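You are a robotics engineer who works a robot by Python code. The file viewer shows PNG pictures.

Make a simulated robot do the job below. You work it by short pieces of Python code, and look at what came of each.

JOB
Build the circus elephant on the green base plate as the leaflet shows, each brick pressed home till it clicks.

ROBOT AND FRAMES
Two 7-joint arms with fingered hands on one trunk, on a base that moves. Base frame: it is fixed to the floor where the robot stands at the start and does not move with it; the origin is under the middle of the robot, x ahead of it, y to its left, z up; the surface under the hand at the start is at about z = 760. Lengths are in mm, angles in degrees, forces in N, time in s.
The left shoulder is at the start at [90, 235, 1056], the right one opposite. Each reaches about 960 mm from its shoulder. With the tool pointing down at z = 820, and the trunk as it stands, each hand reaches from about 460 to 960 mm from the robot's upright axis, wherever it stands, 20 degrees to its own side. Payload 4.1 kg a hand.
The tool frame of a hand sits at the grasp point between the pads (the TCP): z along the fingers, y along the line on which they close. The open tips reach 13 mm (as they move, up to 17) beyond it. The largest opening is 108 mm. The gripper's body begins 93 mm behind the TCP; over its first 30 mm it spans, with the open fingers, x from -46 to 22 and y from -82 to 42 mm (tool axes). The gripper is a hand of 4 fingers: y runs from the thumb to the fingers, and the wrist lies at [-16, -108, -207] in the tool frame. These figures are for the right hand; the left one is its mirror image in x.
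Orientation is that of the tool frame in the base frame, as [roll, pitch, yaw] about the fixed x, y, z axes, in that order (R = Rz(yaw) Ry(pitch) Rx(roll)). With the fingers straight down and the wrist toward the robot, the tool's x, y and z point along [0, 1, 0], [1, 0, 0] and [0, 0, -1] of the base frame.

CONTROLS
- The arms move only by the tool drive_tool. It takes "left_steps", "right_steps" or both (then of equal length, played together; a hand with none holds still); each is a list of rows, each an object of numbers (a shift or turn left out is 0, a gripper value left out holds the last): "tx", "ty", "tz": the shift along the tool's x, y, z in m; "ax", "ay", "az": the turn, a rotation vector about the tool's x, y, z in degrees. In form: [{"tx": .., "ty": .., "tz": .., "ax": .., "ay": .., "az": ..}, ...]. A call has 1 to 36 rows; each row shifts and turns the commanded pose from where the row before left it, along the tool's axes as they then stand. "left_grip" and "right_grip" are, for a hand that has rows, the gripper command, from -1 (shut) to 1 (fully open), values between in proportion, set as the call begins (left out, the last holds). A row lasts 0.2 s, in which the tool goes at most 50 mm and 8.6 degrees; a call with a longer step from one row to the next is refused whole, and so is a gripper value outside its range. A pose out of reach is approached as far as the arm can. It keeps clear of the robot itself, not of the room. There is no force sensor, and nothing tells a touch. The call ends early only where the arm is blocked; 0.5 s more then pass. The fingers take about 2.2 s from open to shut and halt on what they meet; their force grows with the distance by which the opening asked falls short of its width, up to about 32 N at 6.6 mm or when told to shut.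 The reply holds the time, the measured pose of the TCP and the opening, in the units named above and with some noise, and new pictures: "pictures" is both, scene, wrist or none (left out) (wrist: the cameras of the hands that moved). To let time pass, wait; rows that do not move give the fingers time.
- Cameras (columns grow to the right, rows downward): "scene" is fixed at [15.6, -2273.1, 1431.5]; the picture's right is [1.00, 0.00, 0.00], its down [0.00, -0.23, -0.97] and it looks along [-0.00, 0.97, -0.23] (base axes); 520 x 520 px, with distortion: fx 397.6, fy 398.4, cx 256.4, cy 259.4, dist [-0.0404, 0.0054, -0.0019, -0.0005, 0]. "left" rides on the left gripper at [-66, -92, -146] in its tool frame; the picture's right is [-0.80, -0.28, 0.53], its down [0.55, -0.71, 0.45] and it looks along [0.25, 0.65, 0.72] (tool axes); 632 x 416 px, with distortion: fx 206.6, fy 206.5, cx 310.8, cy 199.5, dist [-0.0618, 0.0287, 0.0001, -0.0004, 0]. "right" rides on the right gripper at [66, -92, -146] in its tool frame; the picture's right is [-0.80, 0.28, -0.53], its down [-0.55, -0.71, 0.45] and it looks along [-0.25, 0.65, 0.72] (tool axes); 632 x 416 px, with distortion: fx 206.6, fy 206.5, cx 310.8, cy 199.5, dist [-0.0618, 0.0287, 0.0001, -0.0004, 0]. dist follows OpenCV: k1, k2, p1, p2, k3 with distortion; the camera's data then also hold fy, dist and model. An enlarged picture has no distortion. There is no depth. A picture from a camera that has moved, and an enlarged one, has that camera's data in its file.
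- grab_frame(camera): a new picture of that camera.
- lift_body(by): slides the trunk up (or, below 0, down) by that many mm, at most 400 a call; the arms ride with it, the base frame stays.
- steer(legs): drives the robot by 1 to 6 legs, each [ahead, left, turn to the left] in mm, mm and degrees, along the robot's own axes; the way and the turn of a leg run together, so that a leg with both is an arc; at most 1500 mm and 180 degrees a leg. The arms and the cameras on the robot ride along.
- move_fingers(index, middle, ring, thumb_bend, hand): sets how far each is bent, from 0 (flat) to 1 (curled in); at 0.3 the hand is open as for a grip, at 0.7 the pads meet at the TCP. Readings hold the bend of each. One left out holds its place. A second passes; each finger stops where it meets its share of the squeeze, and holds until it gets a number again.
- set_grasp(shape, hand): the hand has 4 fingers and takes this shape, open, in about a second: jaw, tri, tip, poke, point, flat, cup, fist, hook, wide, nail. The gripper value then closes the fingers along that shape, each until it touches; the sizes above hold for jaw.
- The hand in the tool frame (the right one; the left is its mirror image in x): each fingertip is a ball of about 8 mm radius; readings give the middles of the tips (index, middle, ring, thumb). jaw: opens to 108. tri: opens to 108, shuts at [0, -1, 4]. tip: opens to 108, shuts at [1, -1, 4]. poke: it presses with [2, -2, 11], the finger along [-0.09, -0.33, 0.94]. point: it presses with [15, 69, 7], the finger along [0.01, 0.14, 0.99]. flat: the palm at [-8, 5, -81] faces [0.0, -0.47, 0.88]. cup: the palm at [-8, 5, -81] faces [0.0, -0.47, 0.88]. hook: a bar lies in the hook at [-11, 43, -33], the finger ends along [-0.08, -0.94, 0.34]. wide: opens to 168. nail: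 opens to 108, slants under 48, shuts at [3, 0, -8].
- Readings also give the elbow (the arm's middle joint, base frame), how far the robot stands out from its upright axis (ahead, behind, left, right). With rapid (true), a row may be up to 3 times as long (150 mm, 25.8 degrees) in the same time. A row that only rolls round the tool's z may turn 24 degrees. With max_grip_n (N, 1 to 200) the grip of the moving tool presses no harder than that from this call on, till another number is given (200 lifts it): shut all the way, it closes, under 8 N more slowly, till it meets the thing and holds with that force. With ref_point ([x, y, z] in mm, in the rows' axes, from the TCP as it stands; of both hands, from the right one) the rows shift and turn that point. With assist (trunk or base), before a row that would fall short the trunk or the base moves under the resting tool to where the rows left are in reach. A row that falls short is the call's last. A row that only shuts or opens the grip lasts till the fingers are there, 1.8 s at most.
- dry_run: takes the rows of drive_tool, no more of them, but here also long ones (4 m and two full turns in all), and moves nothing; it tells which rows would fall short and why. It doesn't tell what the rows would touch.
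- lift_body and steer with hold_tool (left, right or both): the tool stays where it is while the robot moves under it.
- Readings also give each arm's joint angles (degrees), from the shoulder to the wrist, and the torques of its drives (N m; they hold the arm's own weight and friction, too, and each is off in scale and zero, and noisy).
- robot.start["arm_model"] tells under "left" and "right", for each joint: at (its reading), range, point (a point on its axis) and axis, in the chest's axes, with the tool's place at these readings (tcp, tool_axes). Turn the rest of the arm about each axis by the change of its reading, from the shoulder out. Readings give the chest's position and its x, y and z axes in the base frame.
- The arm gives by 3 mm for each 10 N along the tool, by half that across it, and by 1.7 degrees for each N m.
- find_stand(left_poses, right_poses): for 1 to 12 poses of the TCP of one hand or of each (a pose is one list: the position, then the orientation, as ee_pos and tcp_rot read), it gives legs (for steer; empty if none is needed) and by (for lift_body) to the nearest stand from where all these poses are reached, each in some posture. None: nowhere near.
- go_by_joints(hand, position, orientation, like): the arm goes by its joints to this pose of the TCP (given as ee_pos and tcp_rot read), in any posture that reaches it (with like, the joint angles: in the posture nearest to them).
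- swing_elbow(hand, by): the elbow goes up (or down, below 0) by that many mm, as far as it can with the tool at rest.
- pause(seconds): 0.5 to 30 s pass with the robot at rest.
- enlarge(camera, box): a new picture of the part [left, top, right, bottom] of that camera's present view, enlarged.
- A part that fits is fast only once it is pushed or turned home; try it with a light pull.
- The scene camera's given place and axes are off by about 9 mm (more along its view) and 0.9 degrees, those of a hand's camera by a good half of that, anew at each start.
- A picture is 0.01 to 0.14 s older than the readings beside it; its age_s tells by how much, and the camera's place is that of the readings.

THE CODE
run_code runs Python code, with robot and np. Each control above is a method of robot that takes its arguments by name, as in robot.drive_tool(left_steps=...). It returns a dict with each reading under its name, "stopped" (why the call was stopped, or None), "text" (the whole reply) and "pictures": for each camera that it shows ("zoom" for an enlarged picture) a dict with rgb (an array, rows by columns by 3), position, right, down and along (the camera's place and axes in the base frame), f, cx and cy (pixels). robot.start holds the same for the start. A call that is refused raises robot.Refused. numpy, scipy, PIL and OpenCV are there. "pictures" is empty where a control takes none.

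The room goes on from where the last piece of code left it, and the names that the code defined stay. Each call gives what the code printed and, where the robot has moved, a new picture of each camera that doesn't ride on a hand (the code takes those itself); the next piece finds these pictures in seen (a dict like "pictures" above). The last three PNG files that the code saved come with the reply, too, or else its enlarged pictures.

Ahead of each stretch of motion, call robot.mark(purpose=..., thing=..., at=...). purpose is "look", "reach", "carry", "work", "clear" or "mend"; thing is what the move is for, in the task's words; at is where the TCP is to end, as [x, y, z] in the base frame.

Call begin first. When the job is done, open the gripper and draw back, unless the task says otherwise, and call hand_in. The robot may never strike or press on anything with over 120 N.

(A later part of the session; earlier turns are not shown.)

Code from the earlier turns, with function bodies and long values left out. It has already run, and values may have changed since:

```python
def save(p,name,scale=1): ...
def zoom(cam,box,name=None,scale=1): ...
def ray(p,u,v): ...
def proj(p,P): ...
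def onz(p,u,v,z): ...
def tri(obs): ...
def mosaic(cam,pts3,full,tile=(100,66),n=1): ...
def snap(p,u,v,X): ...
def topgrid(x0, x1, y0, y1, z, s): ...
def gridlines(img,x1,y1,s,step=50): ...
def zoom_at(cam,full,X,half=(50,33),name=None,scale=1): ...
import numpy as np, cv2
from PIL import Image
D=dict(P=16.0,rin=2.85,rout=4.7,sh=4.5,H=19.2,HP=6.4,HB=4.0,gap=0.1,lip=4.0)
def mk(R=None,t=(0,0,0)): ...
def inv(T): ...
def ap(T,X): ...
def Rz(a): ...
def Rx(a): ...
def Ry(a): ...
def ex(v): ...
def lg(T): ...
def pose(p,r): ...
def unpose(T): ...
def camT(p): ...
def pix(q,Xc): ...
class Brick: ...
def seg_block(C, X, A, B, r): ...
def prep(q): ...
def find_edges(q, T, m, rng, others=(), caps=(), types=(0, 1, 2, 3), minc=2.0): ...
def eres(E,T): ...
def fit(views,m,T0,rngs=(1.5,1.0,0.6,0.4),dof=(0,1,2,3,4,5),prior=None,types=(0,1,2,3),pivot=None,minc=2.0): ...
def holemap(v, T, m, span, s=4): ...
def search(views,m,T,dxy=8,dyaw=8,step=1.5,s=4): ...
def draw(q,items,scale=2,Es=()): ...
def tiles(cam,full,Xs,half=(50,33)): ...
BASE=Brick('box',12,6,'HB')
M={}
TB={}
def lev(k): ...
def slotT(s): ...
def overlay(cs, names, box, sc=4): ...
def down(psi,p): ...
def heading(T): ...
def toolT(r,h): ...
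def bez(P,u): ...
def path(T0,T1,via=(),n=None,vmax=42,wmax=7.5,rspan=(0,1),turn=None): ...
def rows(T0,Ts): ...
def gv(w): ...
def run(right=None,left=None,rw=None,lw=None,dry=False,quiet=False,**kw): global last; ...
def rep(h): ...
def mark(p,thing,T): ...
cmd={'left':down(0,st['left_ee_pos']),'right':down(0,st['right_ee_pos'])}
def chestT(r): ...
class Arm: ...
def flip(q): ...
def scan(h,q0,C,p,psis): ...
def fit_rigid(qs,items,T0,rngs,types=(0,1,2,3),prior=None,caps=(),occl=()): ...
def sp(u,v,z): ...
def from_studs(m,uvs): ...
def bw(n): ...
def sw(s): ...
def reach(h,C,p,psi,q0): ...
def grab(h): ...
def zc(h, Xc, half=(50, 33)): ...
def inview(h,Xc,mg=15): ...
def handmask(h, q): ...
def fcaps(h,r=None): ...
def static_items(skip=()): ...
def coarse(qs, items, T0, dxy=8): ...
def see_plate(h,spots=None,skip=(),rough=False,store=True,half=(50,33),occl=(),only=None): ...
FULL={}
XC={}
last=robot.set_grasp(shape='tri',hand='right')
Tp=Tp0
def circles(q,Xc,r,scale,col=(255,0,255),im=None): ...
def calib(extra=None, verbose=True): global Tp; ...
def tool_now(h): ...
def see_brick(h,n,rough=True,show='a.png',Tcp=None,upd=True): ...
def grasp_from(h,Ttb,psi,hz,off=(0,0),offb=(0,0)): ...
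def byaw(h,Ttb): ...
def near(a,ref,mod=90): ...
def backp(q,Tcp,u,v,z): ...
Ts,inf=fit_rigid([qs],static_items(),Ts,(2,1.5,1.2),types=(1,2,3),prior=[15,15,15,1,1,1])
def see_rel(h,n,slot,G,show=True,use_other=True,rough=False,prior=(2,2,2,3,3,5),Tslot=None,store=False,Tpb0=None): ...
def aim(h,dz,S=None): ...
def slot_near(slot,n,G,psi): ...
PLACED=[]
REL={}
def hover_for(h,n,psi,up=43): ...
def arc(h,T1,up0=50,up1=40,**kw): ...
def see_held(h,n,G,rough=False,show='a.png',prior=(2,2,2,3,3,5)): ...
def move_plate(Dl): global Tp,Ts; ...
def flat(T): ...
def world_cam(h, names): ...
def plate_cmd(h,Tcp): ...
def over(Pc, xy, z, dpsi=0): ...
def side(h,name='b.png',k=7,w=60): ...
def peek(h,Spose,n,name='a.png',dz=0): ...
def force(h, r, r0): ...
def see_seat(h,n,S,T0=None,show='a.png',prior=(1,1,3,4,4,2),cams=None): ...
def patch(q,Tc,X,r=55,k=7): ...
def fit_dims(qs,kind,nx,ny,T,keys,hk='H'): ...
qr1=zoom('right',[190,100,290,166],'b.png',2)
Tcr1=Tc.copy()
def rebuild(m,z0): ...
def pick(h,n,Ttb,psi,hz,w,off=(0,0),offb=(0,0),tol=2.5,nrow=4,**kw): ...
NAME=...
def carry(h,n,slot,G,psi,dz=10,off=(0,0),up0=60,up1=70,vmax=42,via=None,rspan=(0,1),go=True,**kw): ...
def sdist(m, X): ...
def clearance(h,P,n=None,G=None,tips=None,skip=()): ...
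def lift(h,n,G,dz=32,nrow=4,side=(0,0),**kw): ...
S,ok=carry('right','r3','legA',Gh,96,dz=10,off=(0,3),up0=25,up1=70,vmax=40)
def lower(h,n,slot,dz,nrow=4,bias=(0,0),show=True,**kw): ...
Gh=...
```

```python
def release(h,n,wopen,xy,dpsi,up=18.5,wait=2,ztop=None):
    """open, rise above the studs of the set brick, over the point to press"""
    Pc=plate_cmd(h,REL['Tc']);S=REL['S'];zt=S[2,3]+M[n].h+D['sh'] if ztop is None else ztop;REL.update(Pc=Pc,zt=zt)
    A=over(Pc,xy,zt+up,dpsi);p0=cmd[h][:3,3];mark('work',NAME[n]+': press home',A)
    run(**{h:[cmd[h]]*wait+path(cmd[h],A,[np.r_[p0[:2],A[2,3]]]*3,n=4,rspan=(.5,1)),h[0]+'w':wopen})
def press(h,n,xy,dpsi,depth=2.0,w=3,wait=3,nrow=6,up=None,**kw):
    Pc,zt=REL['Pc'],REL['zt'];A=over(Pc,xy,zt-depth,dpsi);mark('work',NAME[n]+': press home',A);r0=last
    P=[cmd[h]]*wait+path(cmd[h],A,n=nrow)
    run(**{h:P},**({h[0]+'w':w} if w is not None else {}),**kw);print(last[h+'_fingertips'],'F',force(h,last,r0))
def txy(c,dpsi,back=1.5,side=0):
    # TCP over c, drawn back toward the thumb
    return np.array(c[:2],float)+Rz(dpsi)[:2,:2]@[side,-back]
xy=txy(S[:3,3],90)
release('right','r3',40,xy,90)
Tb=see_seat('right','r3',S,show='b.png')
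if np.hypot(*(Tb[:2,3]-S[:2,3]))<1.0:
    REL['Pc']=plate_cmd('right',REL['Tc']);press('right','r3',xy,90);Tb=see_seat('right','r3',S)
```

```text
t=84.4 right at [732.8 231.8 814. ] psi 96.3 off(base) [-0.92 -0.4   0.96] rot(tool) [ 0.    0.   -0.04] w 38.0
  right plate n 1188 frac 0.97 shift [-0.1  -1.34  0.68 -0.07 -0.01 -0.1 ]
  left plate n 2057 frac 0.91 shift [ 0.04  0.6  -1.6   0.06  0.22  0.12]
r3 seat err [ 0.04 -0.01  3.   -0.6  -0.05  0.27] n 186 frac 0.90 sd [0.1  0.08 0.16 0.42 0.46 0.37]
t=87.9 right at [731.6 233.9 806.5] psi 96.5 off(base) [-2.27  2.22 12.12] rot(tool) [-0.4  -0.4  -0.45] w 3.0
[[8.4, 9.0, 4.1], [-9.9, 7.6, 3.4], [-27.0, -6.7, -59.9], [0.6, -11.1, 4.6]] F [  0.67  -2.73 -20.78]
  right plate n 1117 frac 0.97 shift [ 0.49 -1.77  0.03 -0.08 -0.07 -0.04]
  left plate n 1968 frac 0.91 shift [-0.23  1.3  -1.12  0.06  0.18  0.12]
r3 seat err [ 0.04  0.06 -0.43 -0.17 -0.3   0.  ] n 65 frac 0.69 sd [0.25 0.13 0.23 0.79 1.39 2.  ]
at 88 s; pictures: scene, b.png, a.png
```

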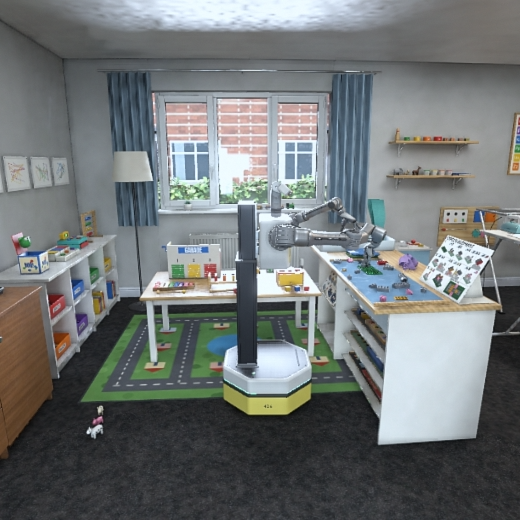

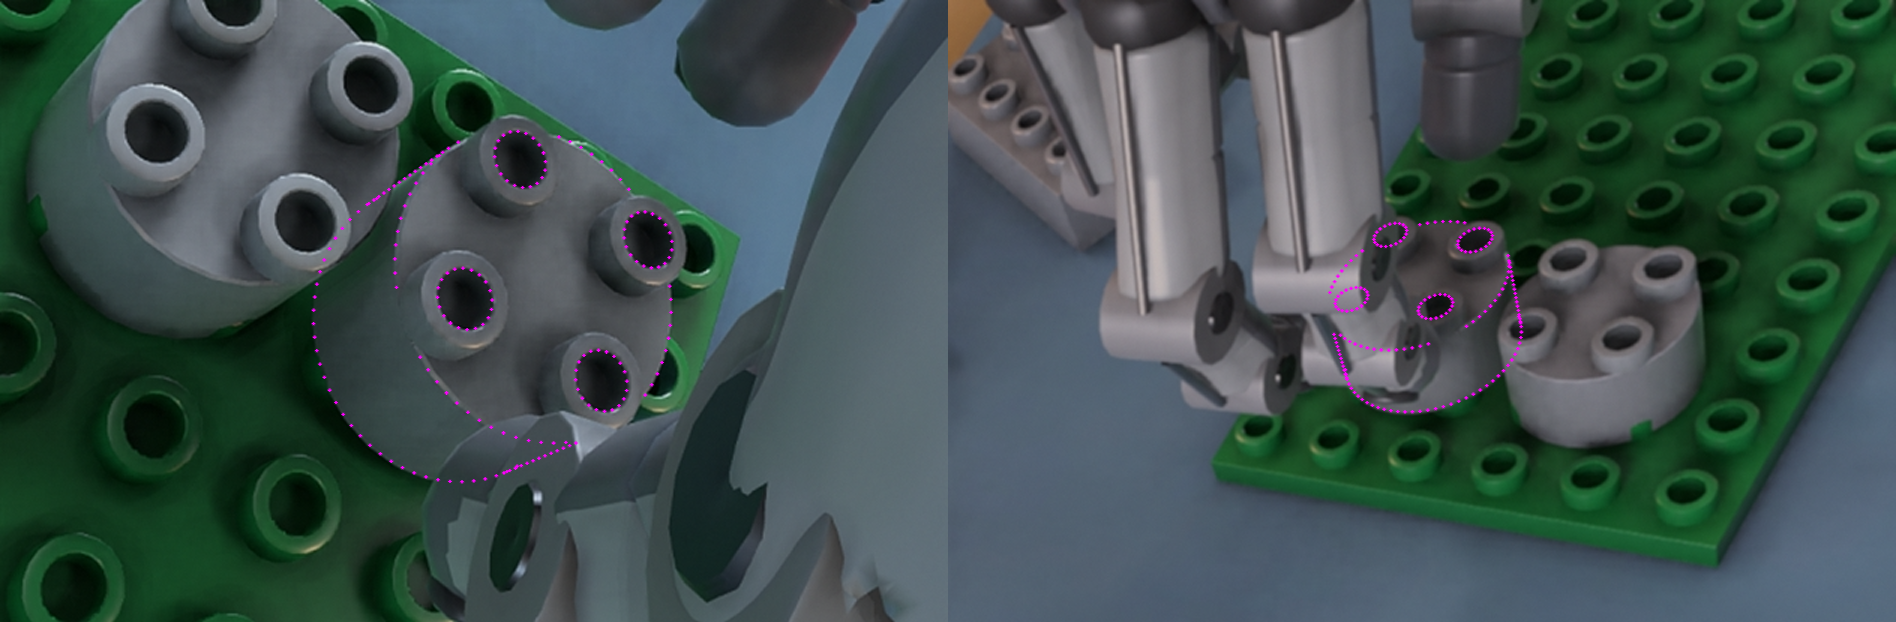

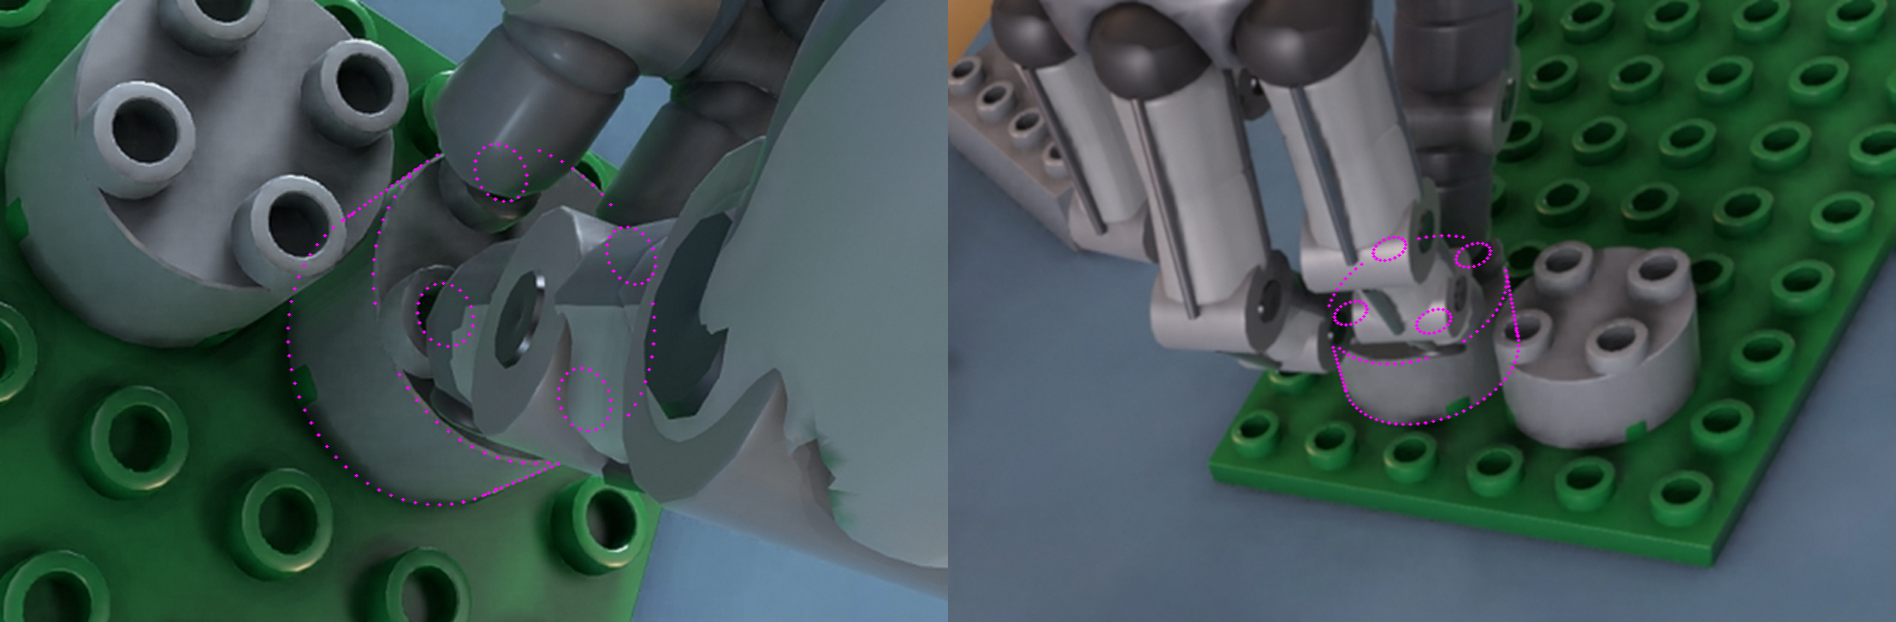

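```python
def update_plate(o,names=('g12a','g24b','red','w1','s24','g23','yr','ps2','g12b','w2'),busy=None):
    Tw=world_cam(o,names);items=[(BASE,np.eye(4))]+[(M[k],TB[k]) for k in PLACED]
    qs=[handmask(o,zc(o,ap(Tw,s))) for s in ([-55,0,15],[0,0,15],[55,0,15]) if inview(o,ap(Tw,s),-20)]
    T,inf=fit_rigid(qs,items,coarse(qs,items,Tw,5),(2,1.2,.7,.5),types=(0,),prior=[4,4,.3,.1,.1,2]);print('plate n',inf['n'],'%.2f'%inf['frac'])
    if inf['n']>300: move_plate(flat(inv(Tw)@T))
    return T
def goto_brick(h,n,psi,w,up=46,up0=70,up1=50,first=3,via=None,purpose='reach',offb=(0,0),rspan=(0,1),go=True,**kw):
    Hv=down(psi,ap(Tp@TB[n],[offb[0],offb[1],0])+[0,0,up]);p0=cmd[h][:3,3]
    P=path(cmd[h],Hv,via or [p0+[0,0,up0],p0+[0,0,up0],Hv[:3,3]+[0,0,up1]],rspan=rspan)
    t=run(**{h:P},dry=True);print(len(P),t.split('\n')[0]);print(clearance(h,P))
    if not t.startswith('every row') or not go: return None
    mark(purpose,NAME[n],Hv)
    if first: run(**{h:P[:first]},quiet=True)
    run(**{h:P[first:],h[0]+'w':w},**kw);print(last[h+'_fingertips'])
    Ttb=see_brick(h,n);print('brick in tool',unpose(Ttb));return Ttb
PLACED.append('r3');TB['r3']=S
Ttb=goto_brick('right','r4',20,48,first=2)
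Tl=update_plate('left')
for n in PLACED: 
    v=[dict(q=zc('left',ap(Tl@TB[n],[0,0,15])),Tc=Tl,others=[(M[k],Tl@TB[k]) for k in PLACED if k!=n])];Tb,inf=fit(v,M[n],TB[n],(1.5,1,.6),prior=[.1,.1,2,2,2,1]);print(n,unpose(inv(TB[n])@Tb),inf['n'])
```

```text
16 every row is in reach
tip-r3:-8 tip-r3:10 - - - - - - - - - - - - tip-r4:21 tip-r4:11
t=92.3 right at [ 892.4 -263.7  812.6] psi 20.1 off(base) [-0.11  0.96 -0.43] rot(tool) [-0.2  0.1 -0.1] w 46.3
[[10.5, 30.9, 4.2], [-9.0, 31.2, 3.6], [-26.6, -7.1, -59.2], [-2.3, -31.8, 3.3]]
r4 n 147 rms 0.25 frac 0.94 vs predicted [ 0.35 -2.63  0.01 -0.01  0.02 -0.02] sd [0.24 0.15 0.44 0.17 0.18 0.35]
brick in tool [ -2.56   0.05  45.44 179.87  -0.2   90.39]
world left 1042 0.73 [ 0.39  0.07 -1.35  0.08  0.11  0.05]
plate n 2648 0.91
plate moved [ 0.53  0.5   0.    0.    0.   -0.  ] ; from its start [  9.4  -21.84] 1.0 deg
r2 [-0.11  0.18 -0.07  0.52  0.32 -0.07] 158
r3 [ 0.13 -0.1   0.07 -0.27 -0.36  0.07] 141
at 92 s; pictures: scene, a.png
```

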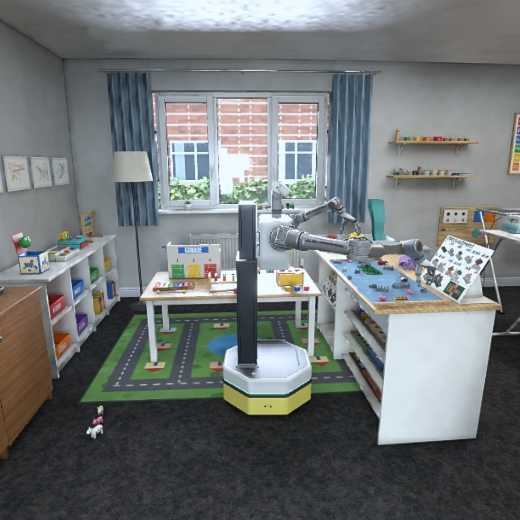

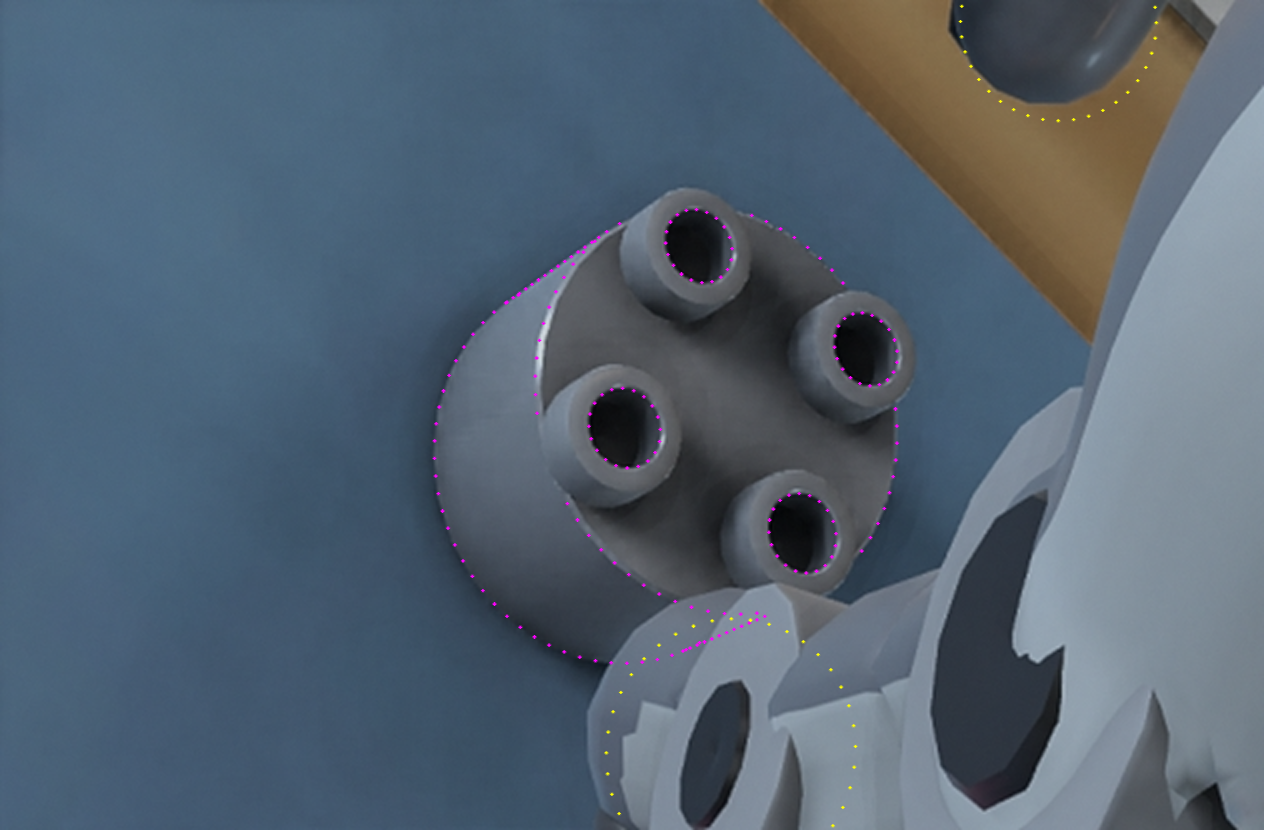

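```python
Gh,ok=pick('right','r4',Ttb,near(byaw('right',Ttb),20),18,22,off=(-0.3,-0.5),max_grip_n=7)
if ok: Gh,ok=lift('right','r4',Gh)
if ok: S,ok=carry('right','r4','legD',Gh,6,dz=9,up0=35,up1=50,vmax=42)
if ok: T,Gh=see_rel('right','r4','legD',Gh,Tslot=S,rough=True,store=True)
```

```text
t=93.5 right at [ 892.9 -266.8  785.8] psi 19.7 off(base) [-0.15  0.7   0.21] rot(tool) [-0.1   0.3  -0.09] w 46.3
r4 n 166 rms 0.26 frac 0.97 vs predicted [ 0.02  0.16 -0.33  0.02  0.04  0.08] sd [0.2  0.13 0.33 0.16 0.17 0.33]
brick in tool [ -0.04   0.59  18.21 179.73  -0.17  89.91] off [-0.34  0.09  0.21]
t=94.8 right at [ 894.4 -266.6  788. ] psi 19.7 off(base) [1.35 0.9  2.41] rot(tool) [-0.2   0.3  -0.09] w 23.3
[[9.2, 19.9, 4.4], [-8.8, 19.6, 4.6], [-26.7, -7.0, -60.3], [-1.3, -20.9, 3.2]]
r4 in tool [  0.7    1.32  19.17 179.73  -0.37  91.04] n 109 frac 0.91 slip [ 0.73  0.74 -0.95  0.01  0.21 -1.13]
t=96.7 right at [ 893.9 -267.4  817.1] psi 19.7 off(base) [ 0.85  0.1  -0.49] rot(tool) [-0.1   0.3  -0.09] w 18.8
[[10.4, 18.3, 4.8], [-8.6, 17.8, 5.5], [-27.1, -6.9, -60.5], [-0.7, -19.1, 3.6]]
r4 in tool [   2.25    1.14   18.12 -178.59   -2.22   91.57] n 92 frac 0.85 slip [-0.21  1.54  1.06  1.68  1.84 -0.56]
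14 psi 7.9 every row is in reach
clearance on the way - - - - - - - - - - - - plate:20 plate:6
t=100.7 right at [708.6 162.5 802.6] psi 7.9 off(base) [ 0.4  -1.19  2.2 ] rot(tool) [ 0.18  0.11 -0.08] w 19.2
[[10.4, 18.3, 4.8], [-8.1, 18.5, 4.1], [-27.1, -6.9, -60.5], [-0.7, -19.1, 3.6]]
plate n 1511 frac 0.98 shift [-0.01 -0.75  0.73  0.09 -0.   -0.07]  | other: plate n 1008 frac 0.89
 own view: err [ 1.5  -1.15  9.65 -0.45  0.63 -0.1 ] n 100 frac 0.90 sd [0.39 0.22 0.57 0.36 0.48 0.41]
 both    : err [ 1.56 -1.02  9.46 -0.46  0.68 -0.09] n 158 frac 0.71 sd [0.16 0.11 0.23 0.32 0.45 0.37]
 slip in hand [-0.27  0.24 -0.02  0.53  0.24 -0.2 ]
at 101 s; pictures: scene, b.png, a.png
```

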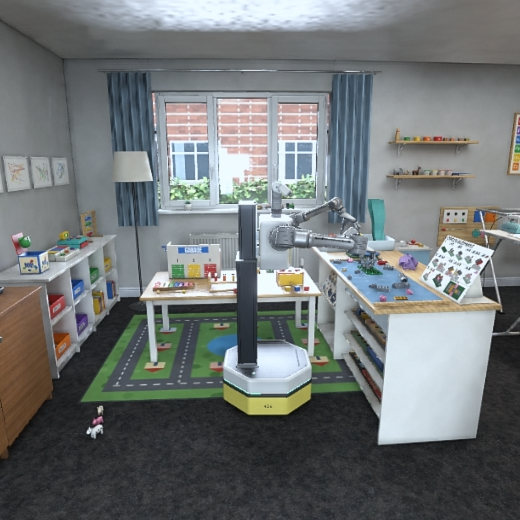

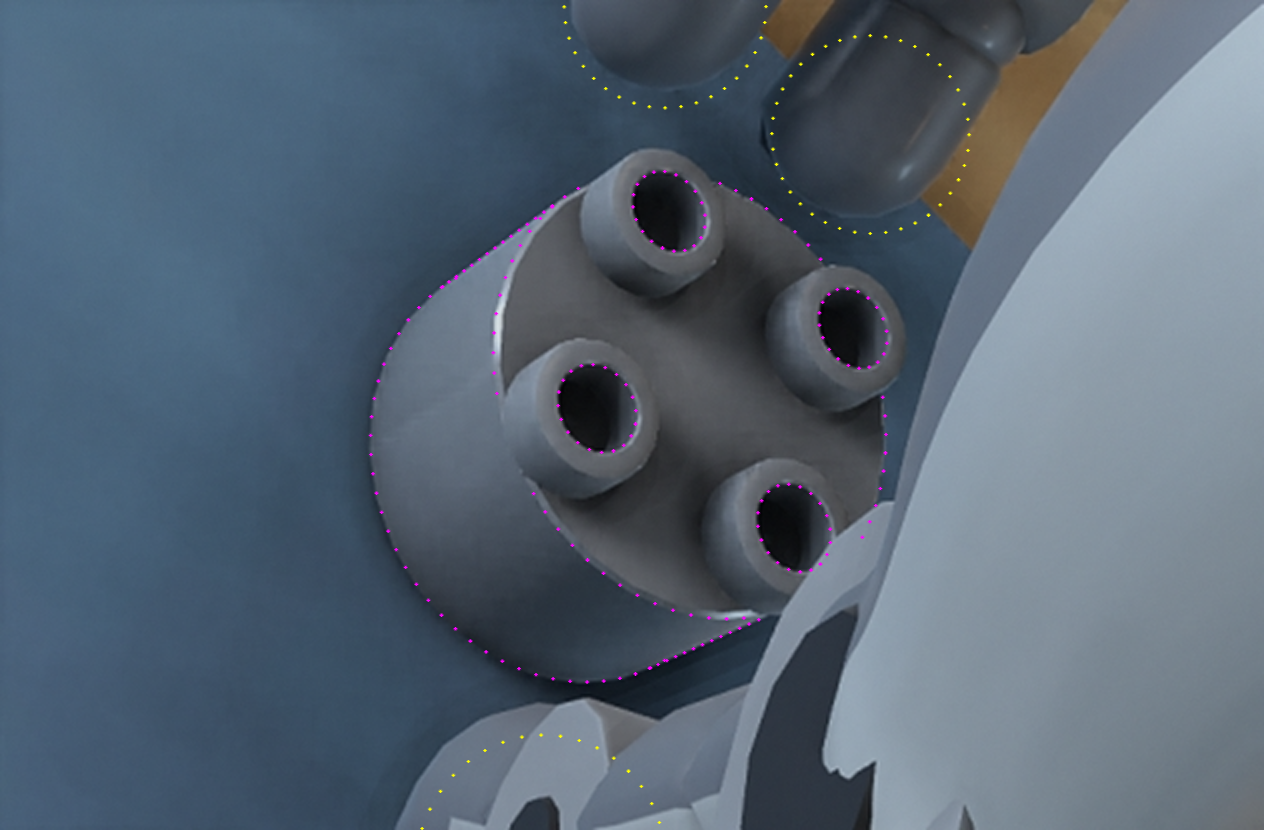

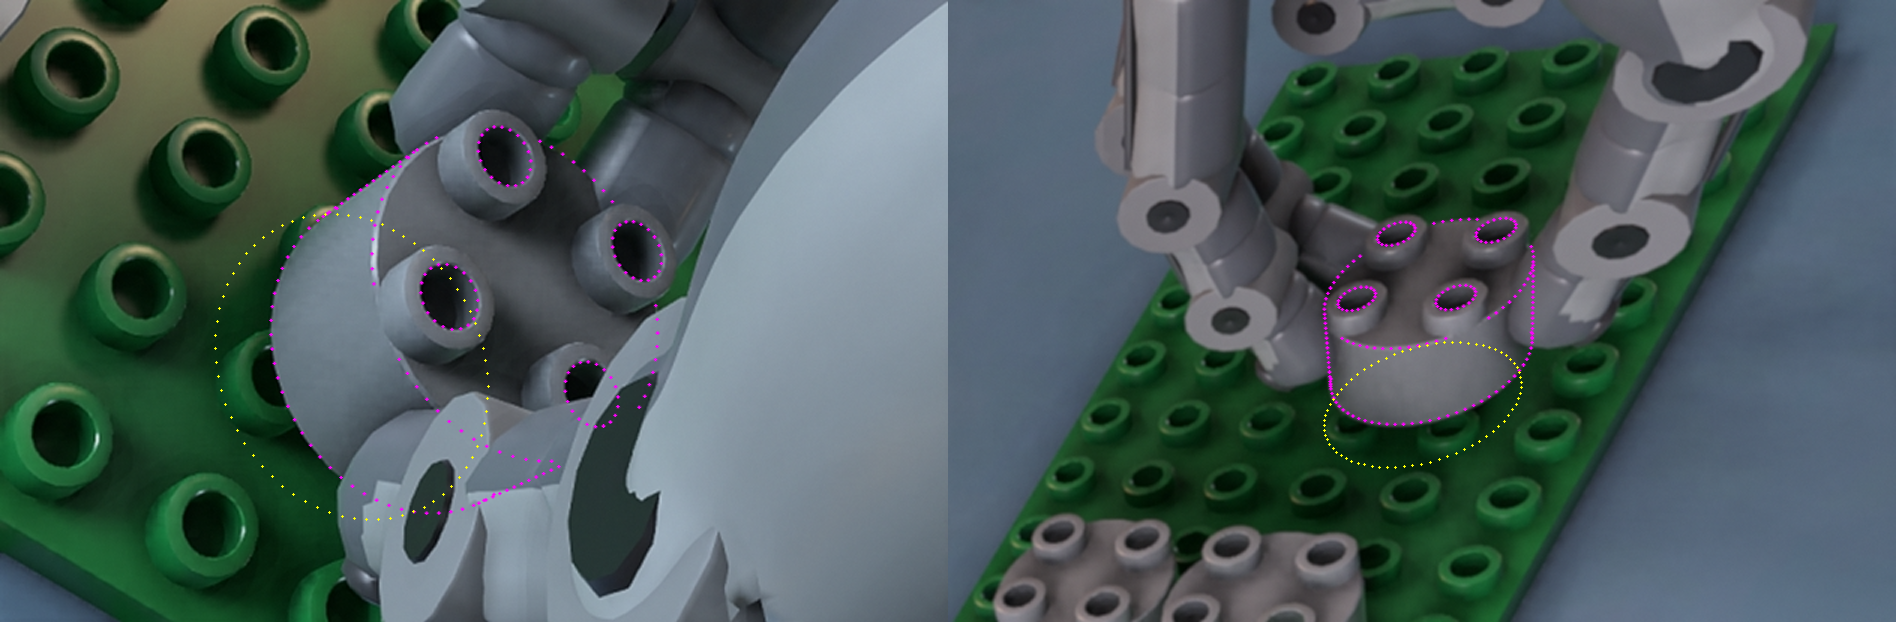

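```python
def seated_ok(zmax=3.8,lat=1.0,tilt=3): e=REL['e'];return e[2]<zmax and np.hypot(e[0],e[1])<lat and np.hypot(e[3],e[4])<tilt and abs(e[5])<2.5
T,Gh=lower('right','r4','legD',1.2,nrow=5,show='b.png')
if seated_ok():
    xy=txy(S[:3,3],0);release('right','r4',40,xy,0);press('right','r4',xy,0);Tb=see_seat('right','r4',S)
```

```text
t=102.3 right at [709.3 165.5 793.6] psi 7.9 off(base) [ 0.39 -0.03  1.45] rot(tool) [0.12 0.2  0.11] w 21.2
[[10.8, 18.8, 4.1], [-9.7, 18.8, 3.8], [-27.1, -6.9, -60.5], [-1.2, -20.8, 3.7]]
plate n 1364 frac 0.99 shift [-1.07  0.22  0.03  0.12 -0.06 -0.1 ]  | other: plate n 873 frac 0.89
 own view: err [-0.18 -0.29  3.18  0.44 -0.37  0.25] n 110 frac 0.89 sd [0.36 0.21 0.52 0.32 0.45 0.38]
 both    : err [-0.2  -0.32  3.24  0.46 -0.39  0.24] n 179 frac 0.74 sd [0.16 0.11 0.23 0.29 0.42 0.35]
 slip in hand [-0.41 -0.17  1.3  -0.58 -0.49  0.35]
t=104.5 right at [708.4 166.8 815.5] psi 6.3 off(base) [-0.23 -0.42  1.54] rot(tool) [ 0.2   0.2  -0.05] w 38.7
t=108.0 right at [710.2 169.3 807.2] psi 6.2 off(base) [ 1.47  2.17 13.74] rot(tool) [-0.8   0.6   0.05] w 1.3
[[9.8, 7.1, 3.4], [-9.2, 6.5, 2.8], [-26.5, -8.2, -59.9], [0.8, -9.8, 4.2]] F [ -5.09   0.68 -27.04]
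  right plate n 1020 frac 0.98 shift [-1.69 -0.04  0.11  0.06 -0.   -0.13]
  left plate n 1497 frac 0.94 shift [-1.37  0.67 -1.56  0.03  0.1   0.06]
r4 seat err [-0.08 -0.12 -0.47 -0.98  1.57 -0.13] n 110 frac 0.76 sd [0.23 0.19 0.41 0.54 0.81 1.68]
at 108 s; pictures: scene, b.png, a.png
```

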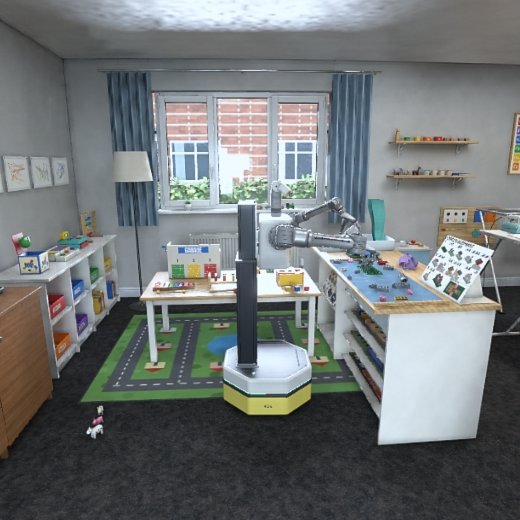

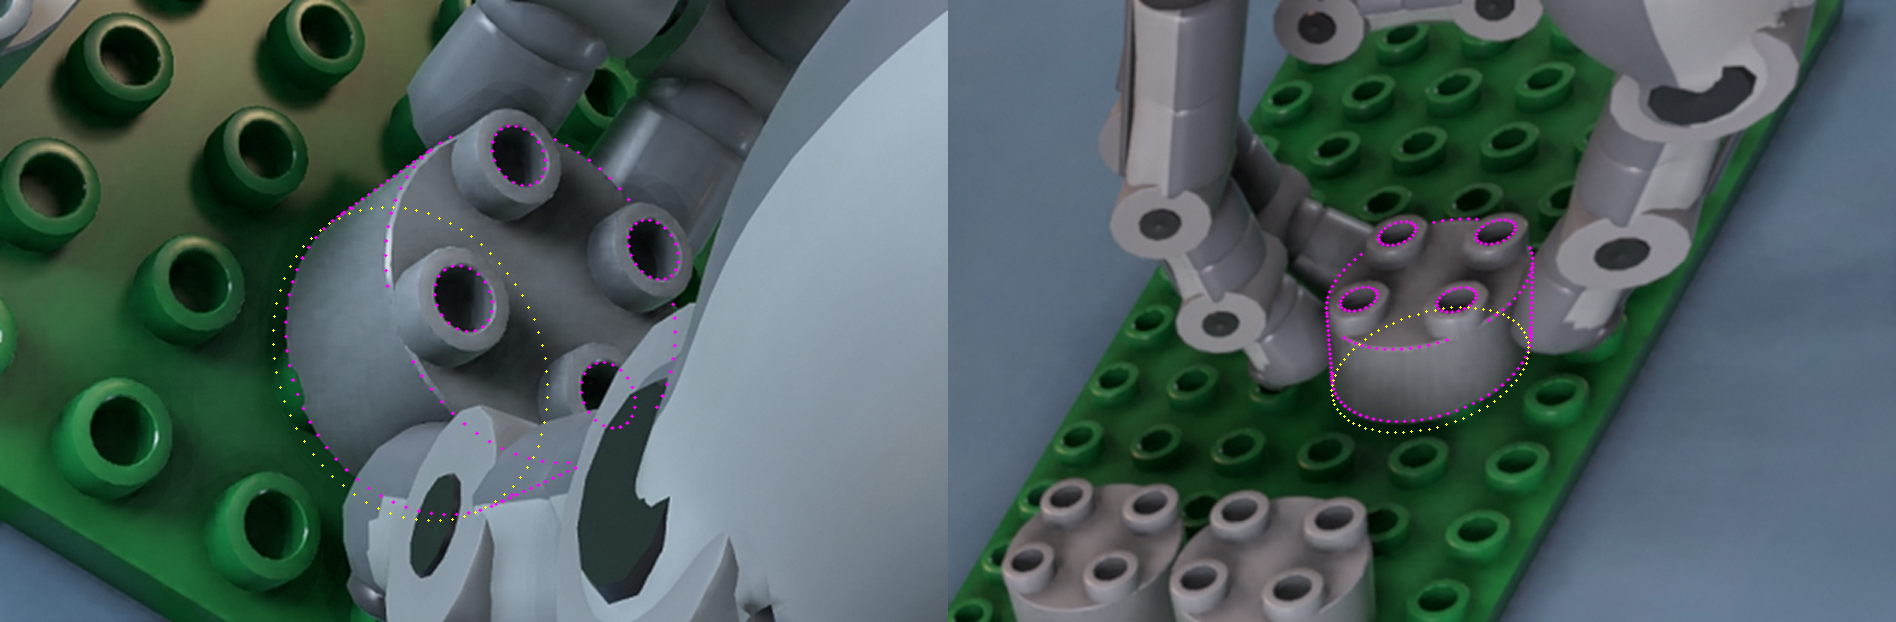

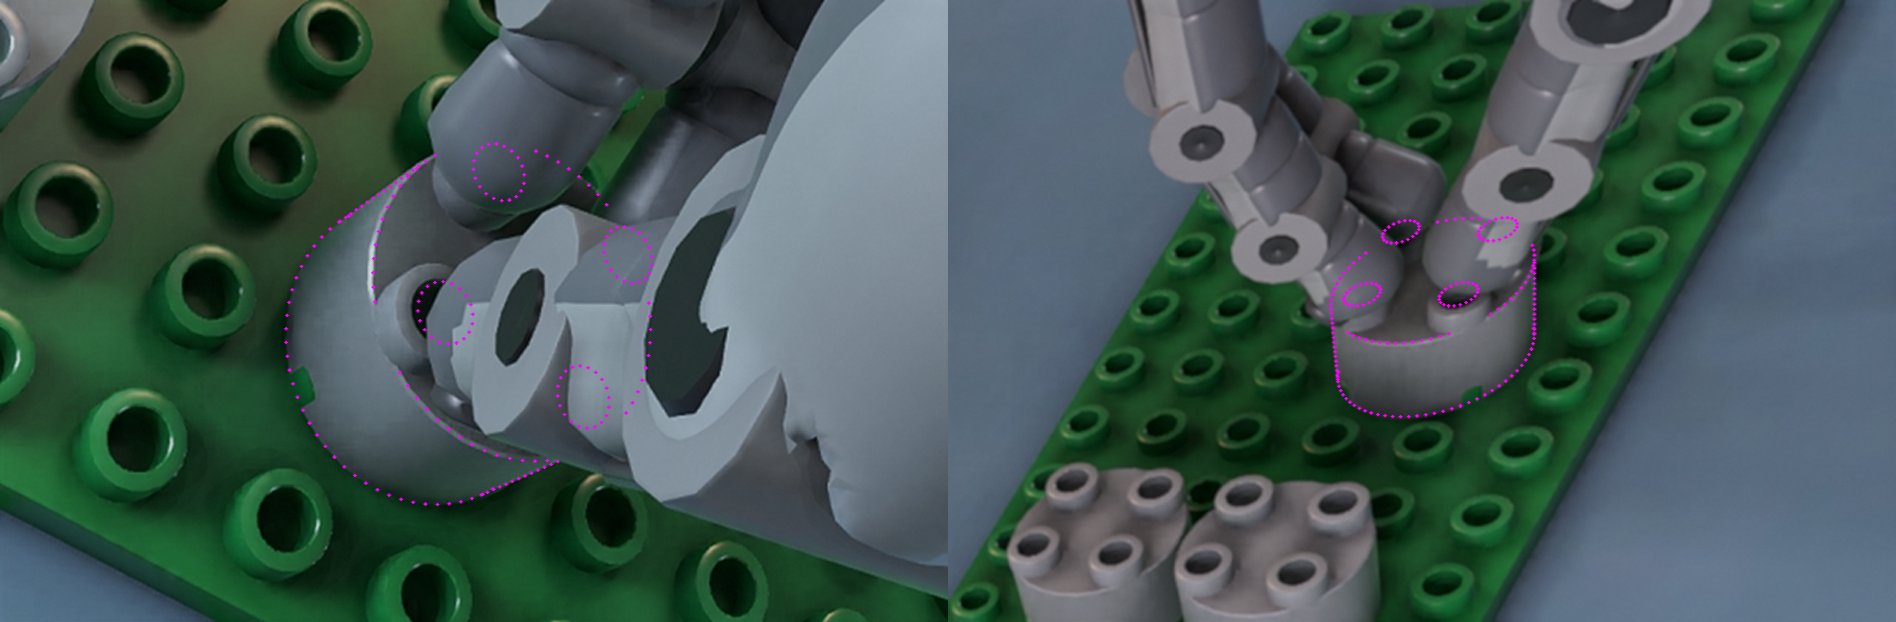

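```python
PLACED.append('r4');TB['r4']=S
m=M['r1'];Tcx=Tcr1@mk(t=[0.53,0.5,0])
c0=backp(qr1,Tcx,675/2,528/2,15.7);c1=backp(qr1,Tcx,545/2,355/2,15.7);print(c0,c1,np.linalg.norm(c1-c0))
def lying(c,a,roll):
    # bottom middle c, axis heading a (plate frame)
    return mk(Rz(a)@Ry(90)@Rz(roll),c)
a0=np.degrees(np.arctan2(*(c1-c0)[[1,0]]));v=[dict(q=qr1,Tc=Tcx)];best=None
for da in (-12,-6,0,6,12):
    T,inf=fit(v,m,lying(c0,a0+da,0),(3,2,1.2,.7),prior=[.5,4,4,10,.5,.01],types=(1,2,3))
    if best is None or inf['n']>best[0]: best=(inf['n'],T)
Tly=best[1];print(best[0],Tly[:3,3],Tly[:3,2]);W=Tp@Tly;print('base: bottom',W[:3,3],'axis',W[:3,2],'b26a',unpose(Tp@TB['b26a']))
im=draw(qr1,[(m,Tcx@Tly,(255,0,255))])
for roll in range(0,90,15):
    for u,w in pix(qr1,ap(Tcx@Tly@mk(Rz(roll)),m.studs)): cv2.putText(im,str(roll),(int(u*2),int(w*2)),0,.4,(255,255,0),1)
Image.fromarray(im).save('a.png')
qs=zoom('scene',[360,240,446,326]);Image.fromarray(draw(qs,[(m,Ts@Tly,(255,0,255))],4)[700:1300,700:1600]).save('b.png')
```

```text
[293.66  88.57  15.7 ] [273.76  89.73  15.7 ] 19.925756398005593
89 [294.45  88.51  15.67] [-1.    0.03  0.  ]
base: bottom [ 845.7  -115.6   782.85] axis [-0.08  1.    0.01] b26a [869.37 -24.83 767.28  -0.01   0.06 -95.43]
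at 108 s; pictures: a.png, b.png
```

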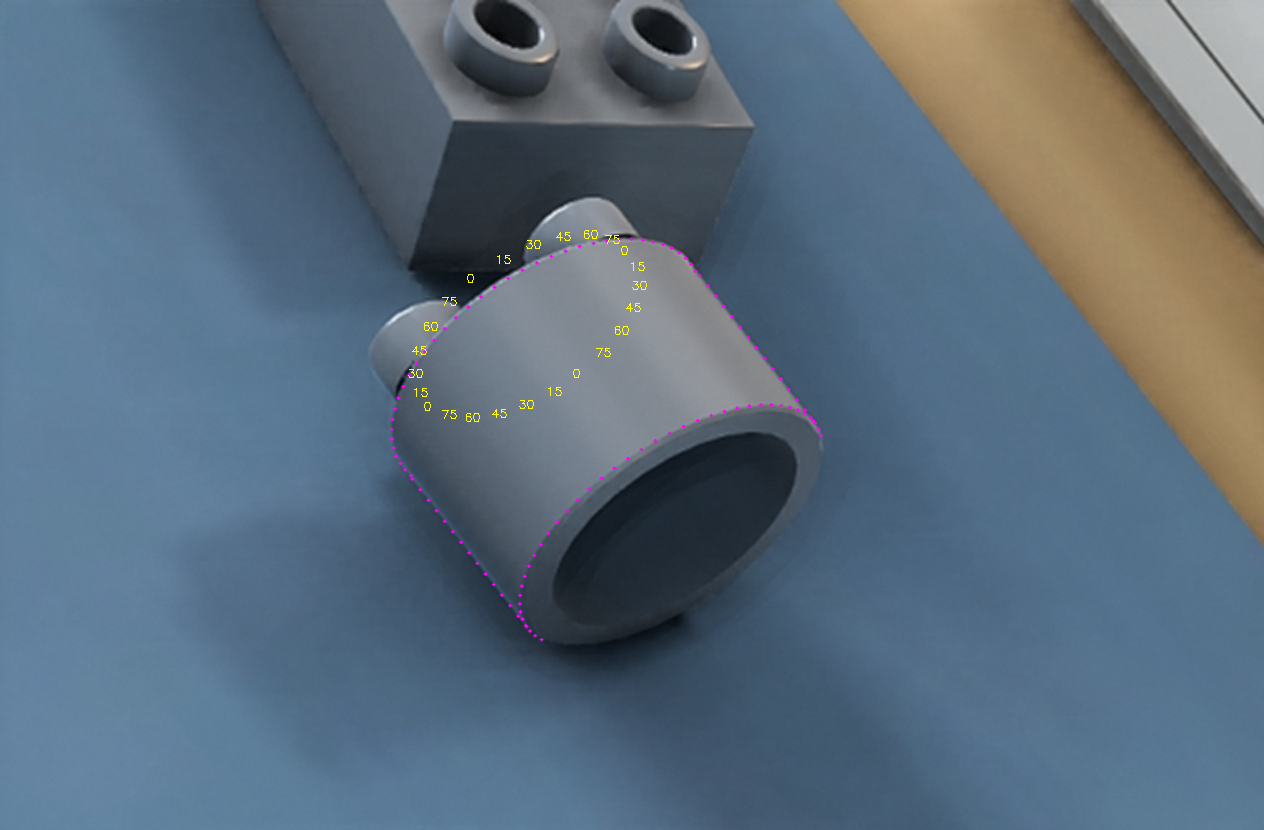

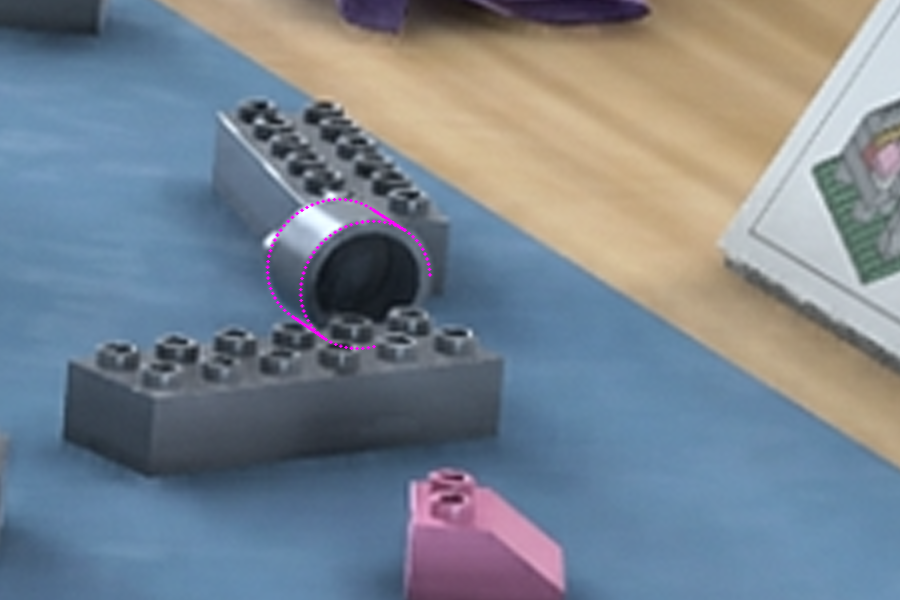

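```python
cen=ap(W,[0,0,10.0]);psi_l=np.degrees(np.arctan2(-W[0,2],W[1,2]));print(cen,psi_l)
Gl=down(psi_l,cen+[0,0,-0.5])@mk(Ry(-35))@mk(t=[-1,0,-3.5]);Hv=mk(t=[0,0,18])@Gl@mk(t=[0,0,-30])
Gu=down(psi_l,[775,15,767.3+17])@mk(Ry(40))
p0=cmd['right'][:3,3];P=path(cmd['right'],Hv,[p0+[0,0,60],p0+[0,0,60],Hv[:3,3]+[0,0,40]])
P2=path(Hv,Gl,n=4);P3=path(Gl,Gu,[Gl[:3,3]+[0,0,80],Gu[:3,3]+[0,0,70]])
print(len(P),len(P3),run(P+P2+P3,dry=True),clearance('right',P))
if run(P+P2+P3,dry=True).startswith('every'):
    mark('mend','fallen grey round brick (leg)',Hv)
    run(P);last=robot.set_grasp(shape='tip',hand='right');print(last['right_fingertips'],last['right_width'])
    grab('right');Tc=inv(tool_now('right')@XC['right'])@Tp
    Tly=lying(Tly[:3,3],np.degrees(np.arctan2(Tly[1,2],Tly[0,2])),58)
    v=[dict(q=handmask('right',zc('right',ap(Tc@Tly,[0,0,10]))),Tc=Tc,caps=fcaps('right'))]
    T2,inf=fit(v,m,Tly,(3,2,1.2,.7,.4),prior=[2,2,2,3,3,10]);print(lg(inv(Tly)@T2),inf['n'],inf['frac'])
    Image.fromarray(draw(v[0]['q'],[(m,Tc@T2,(255,0,255))])).save('a.png');save(FULL['right'],'b.png',2)
```

```text
[ 844.95 -105.63  782.91] 4.322843647500003
10 13 every row is in reach
right fingertips at the last pose, as now bent (base frame): [[780.0, 25.0, 787.0], [781.0, 11.0, 777.0], [771.0, -44.0, 813.0], [764.0, 18.0, 782.0]] tip-r4:-8 tip-r4:9 - - - - - - - tip-b26a:25
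t=111.1 right at [843.3 -88.7 828.6] psi 4.3 off(base) [-0.26 -1.42  0.18] rot(tool) [-0.13 -0.1   0.1 ] w 2.1
[[1.7, 56.7, 4.7], [-10.0, -6.0, -47.9], [-26.5, -8.2, -59.9], [-7.3, -59.0, 3.0]] 103.5
[-0.58 -0.32  0.73 -0.35 -0.39 -4.53] 184 0.9387755102040817
at 112 s; pictures: scene, a.png, b.png
```

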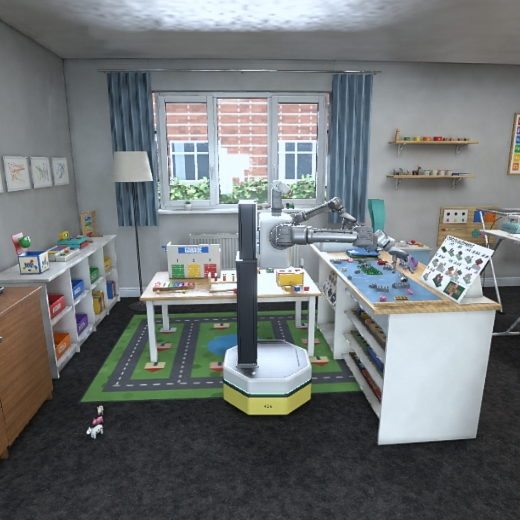

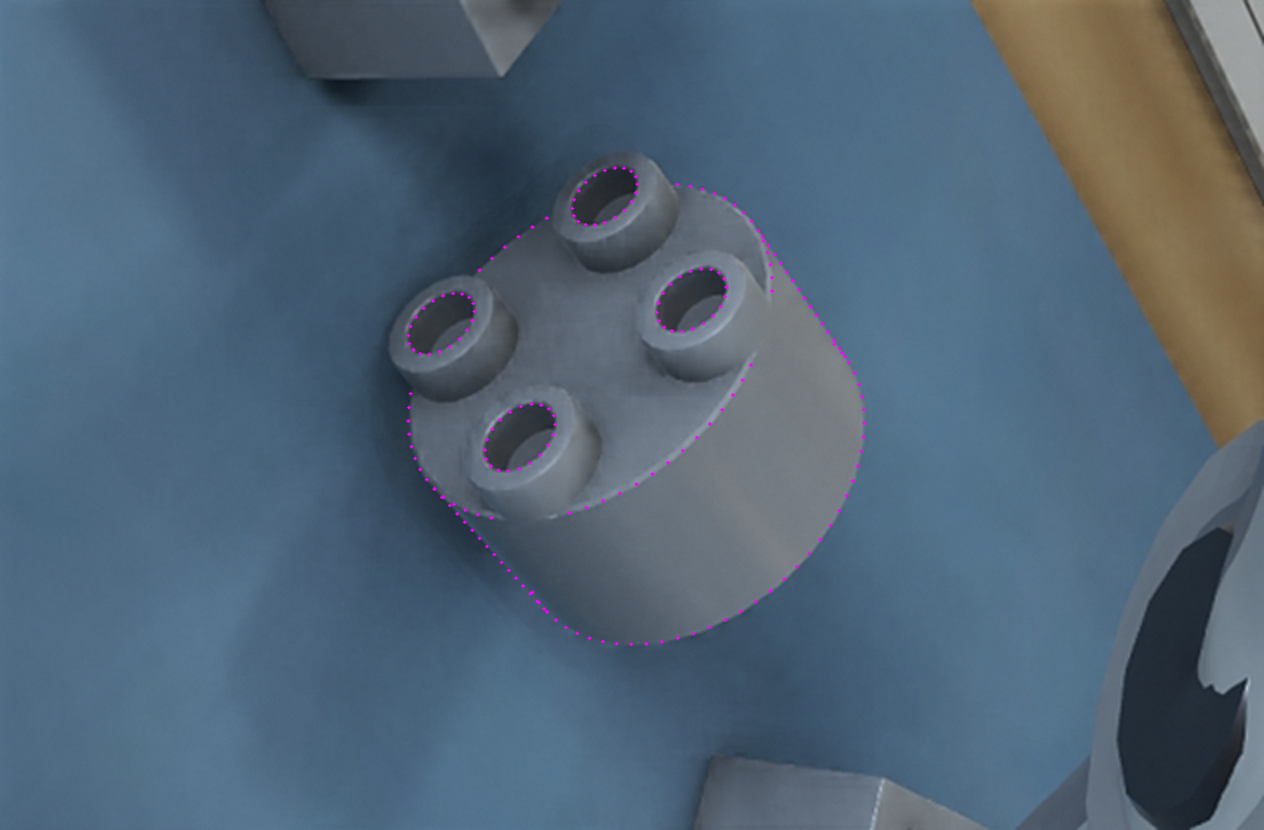

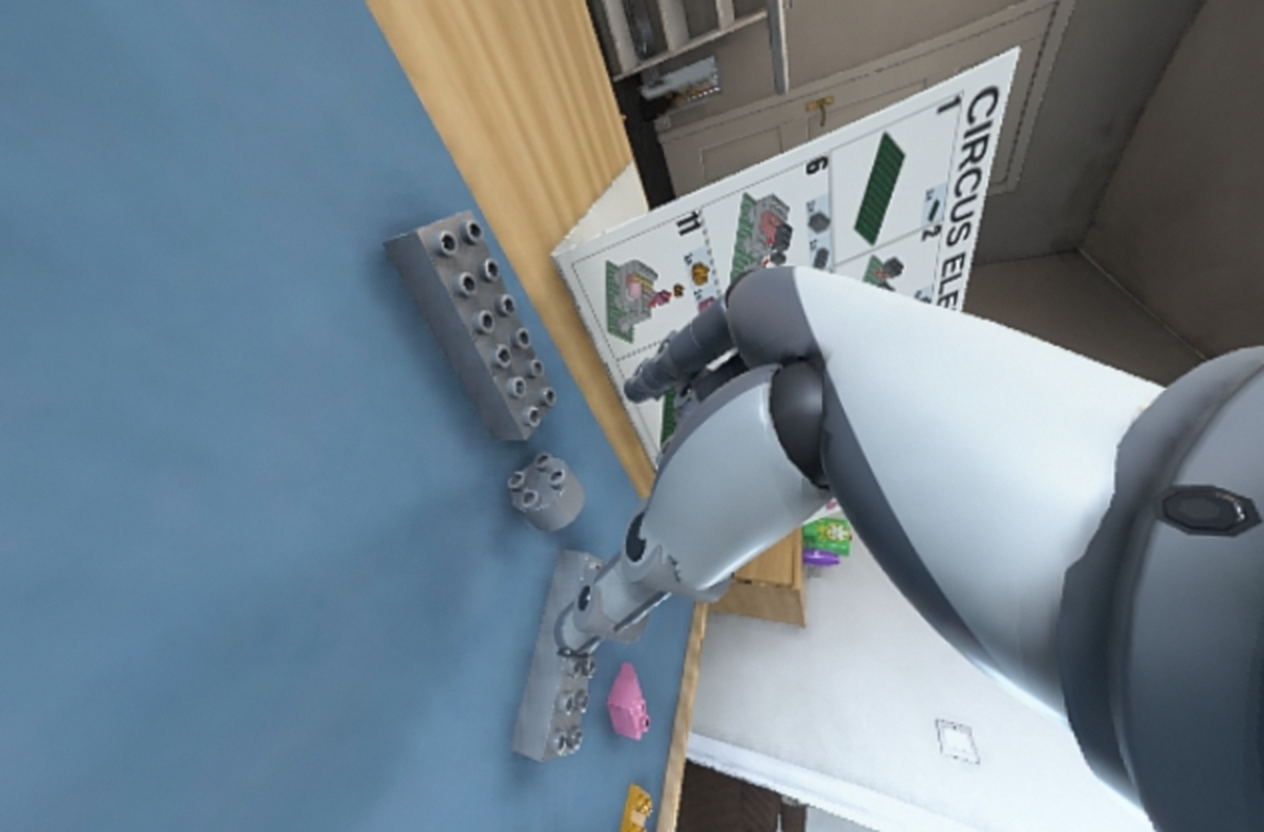

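```python
Ttb=XC['right']@Tc@T2;Wc=cmd['right']@Ttb;cen=ap(Wc,[0,0,10.0])
Gl=down(psi_l,cen+[0,0,-0.8])@mk(Ry(-35))@mk(t=[-0.3,0,-3.5]);mark('mend','fallen grey round brick (leg)',Gl)
run(path(cmd['right'],Gl,n=7),rw=48);print(last['right_fingertips'])
Gh,inf=see_held('right','r1',inv(Gl)@Wc,show='b.png')
tp=np.array(last['right_fingertips']);print('tips in base rel. middle of brick',ap(cmd['right'],tp[[0,3]])-ap(cmd['right']@Gh,[0,0,10]))
Image.fromarray(circles(zc('right',ap(inv(XC['right'])@Gh,[0,0,10]),(65,43)),ap(inv(XC['right']),tp),7.7,2)).save('a.png')
```

```text
t=113.9 right at [ 846.1 -101.2  786.5] psi 4.4 off(base) [-0.13  0.18  1.27] rot(tool) [-0.09 -0.1   0.02] w 48.3
[[0.4, 30.5, 4.2], [-8.9, -4.4, -50.7], [-26.4, -7.4, -59.4], [-3.4, -32.0, 3.3]]
r1 in tool [  -8.98    0.25    9.92 -131.76  -28.7   -66.46] n 151 frac 0.88 slip [ 0.12 -0.67 -1.29 -0.08 -0.11  0.02]
tips in base rel. middle of brick [[ 30.04   3.24  -0.83]
 [-32.09  -4.06   2.09]]
at 114 s; pictures: scene, b.png, a.png
```

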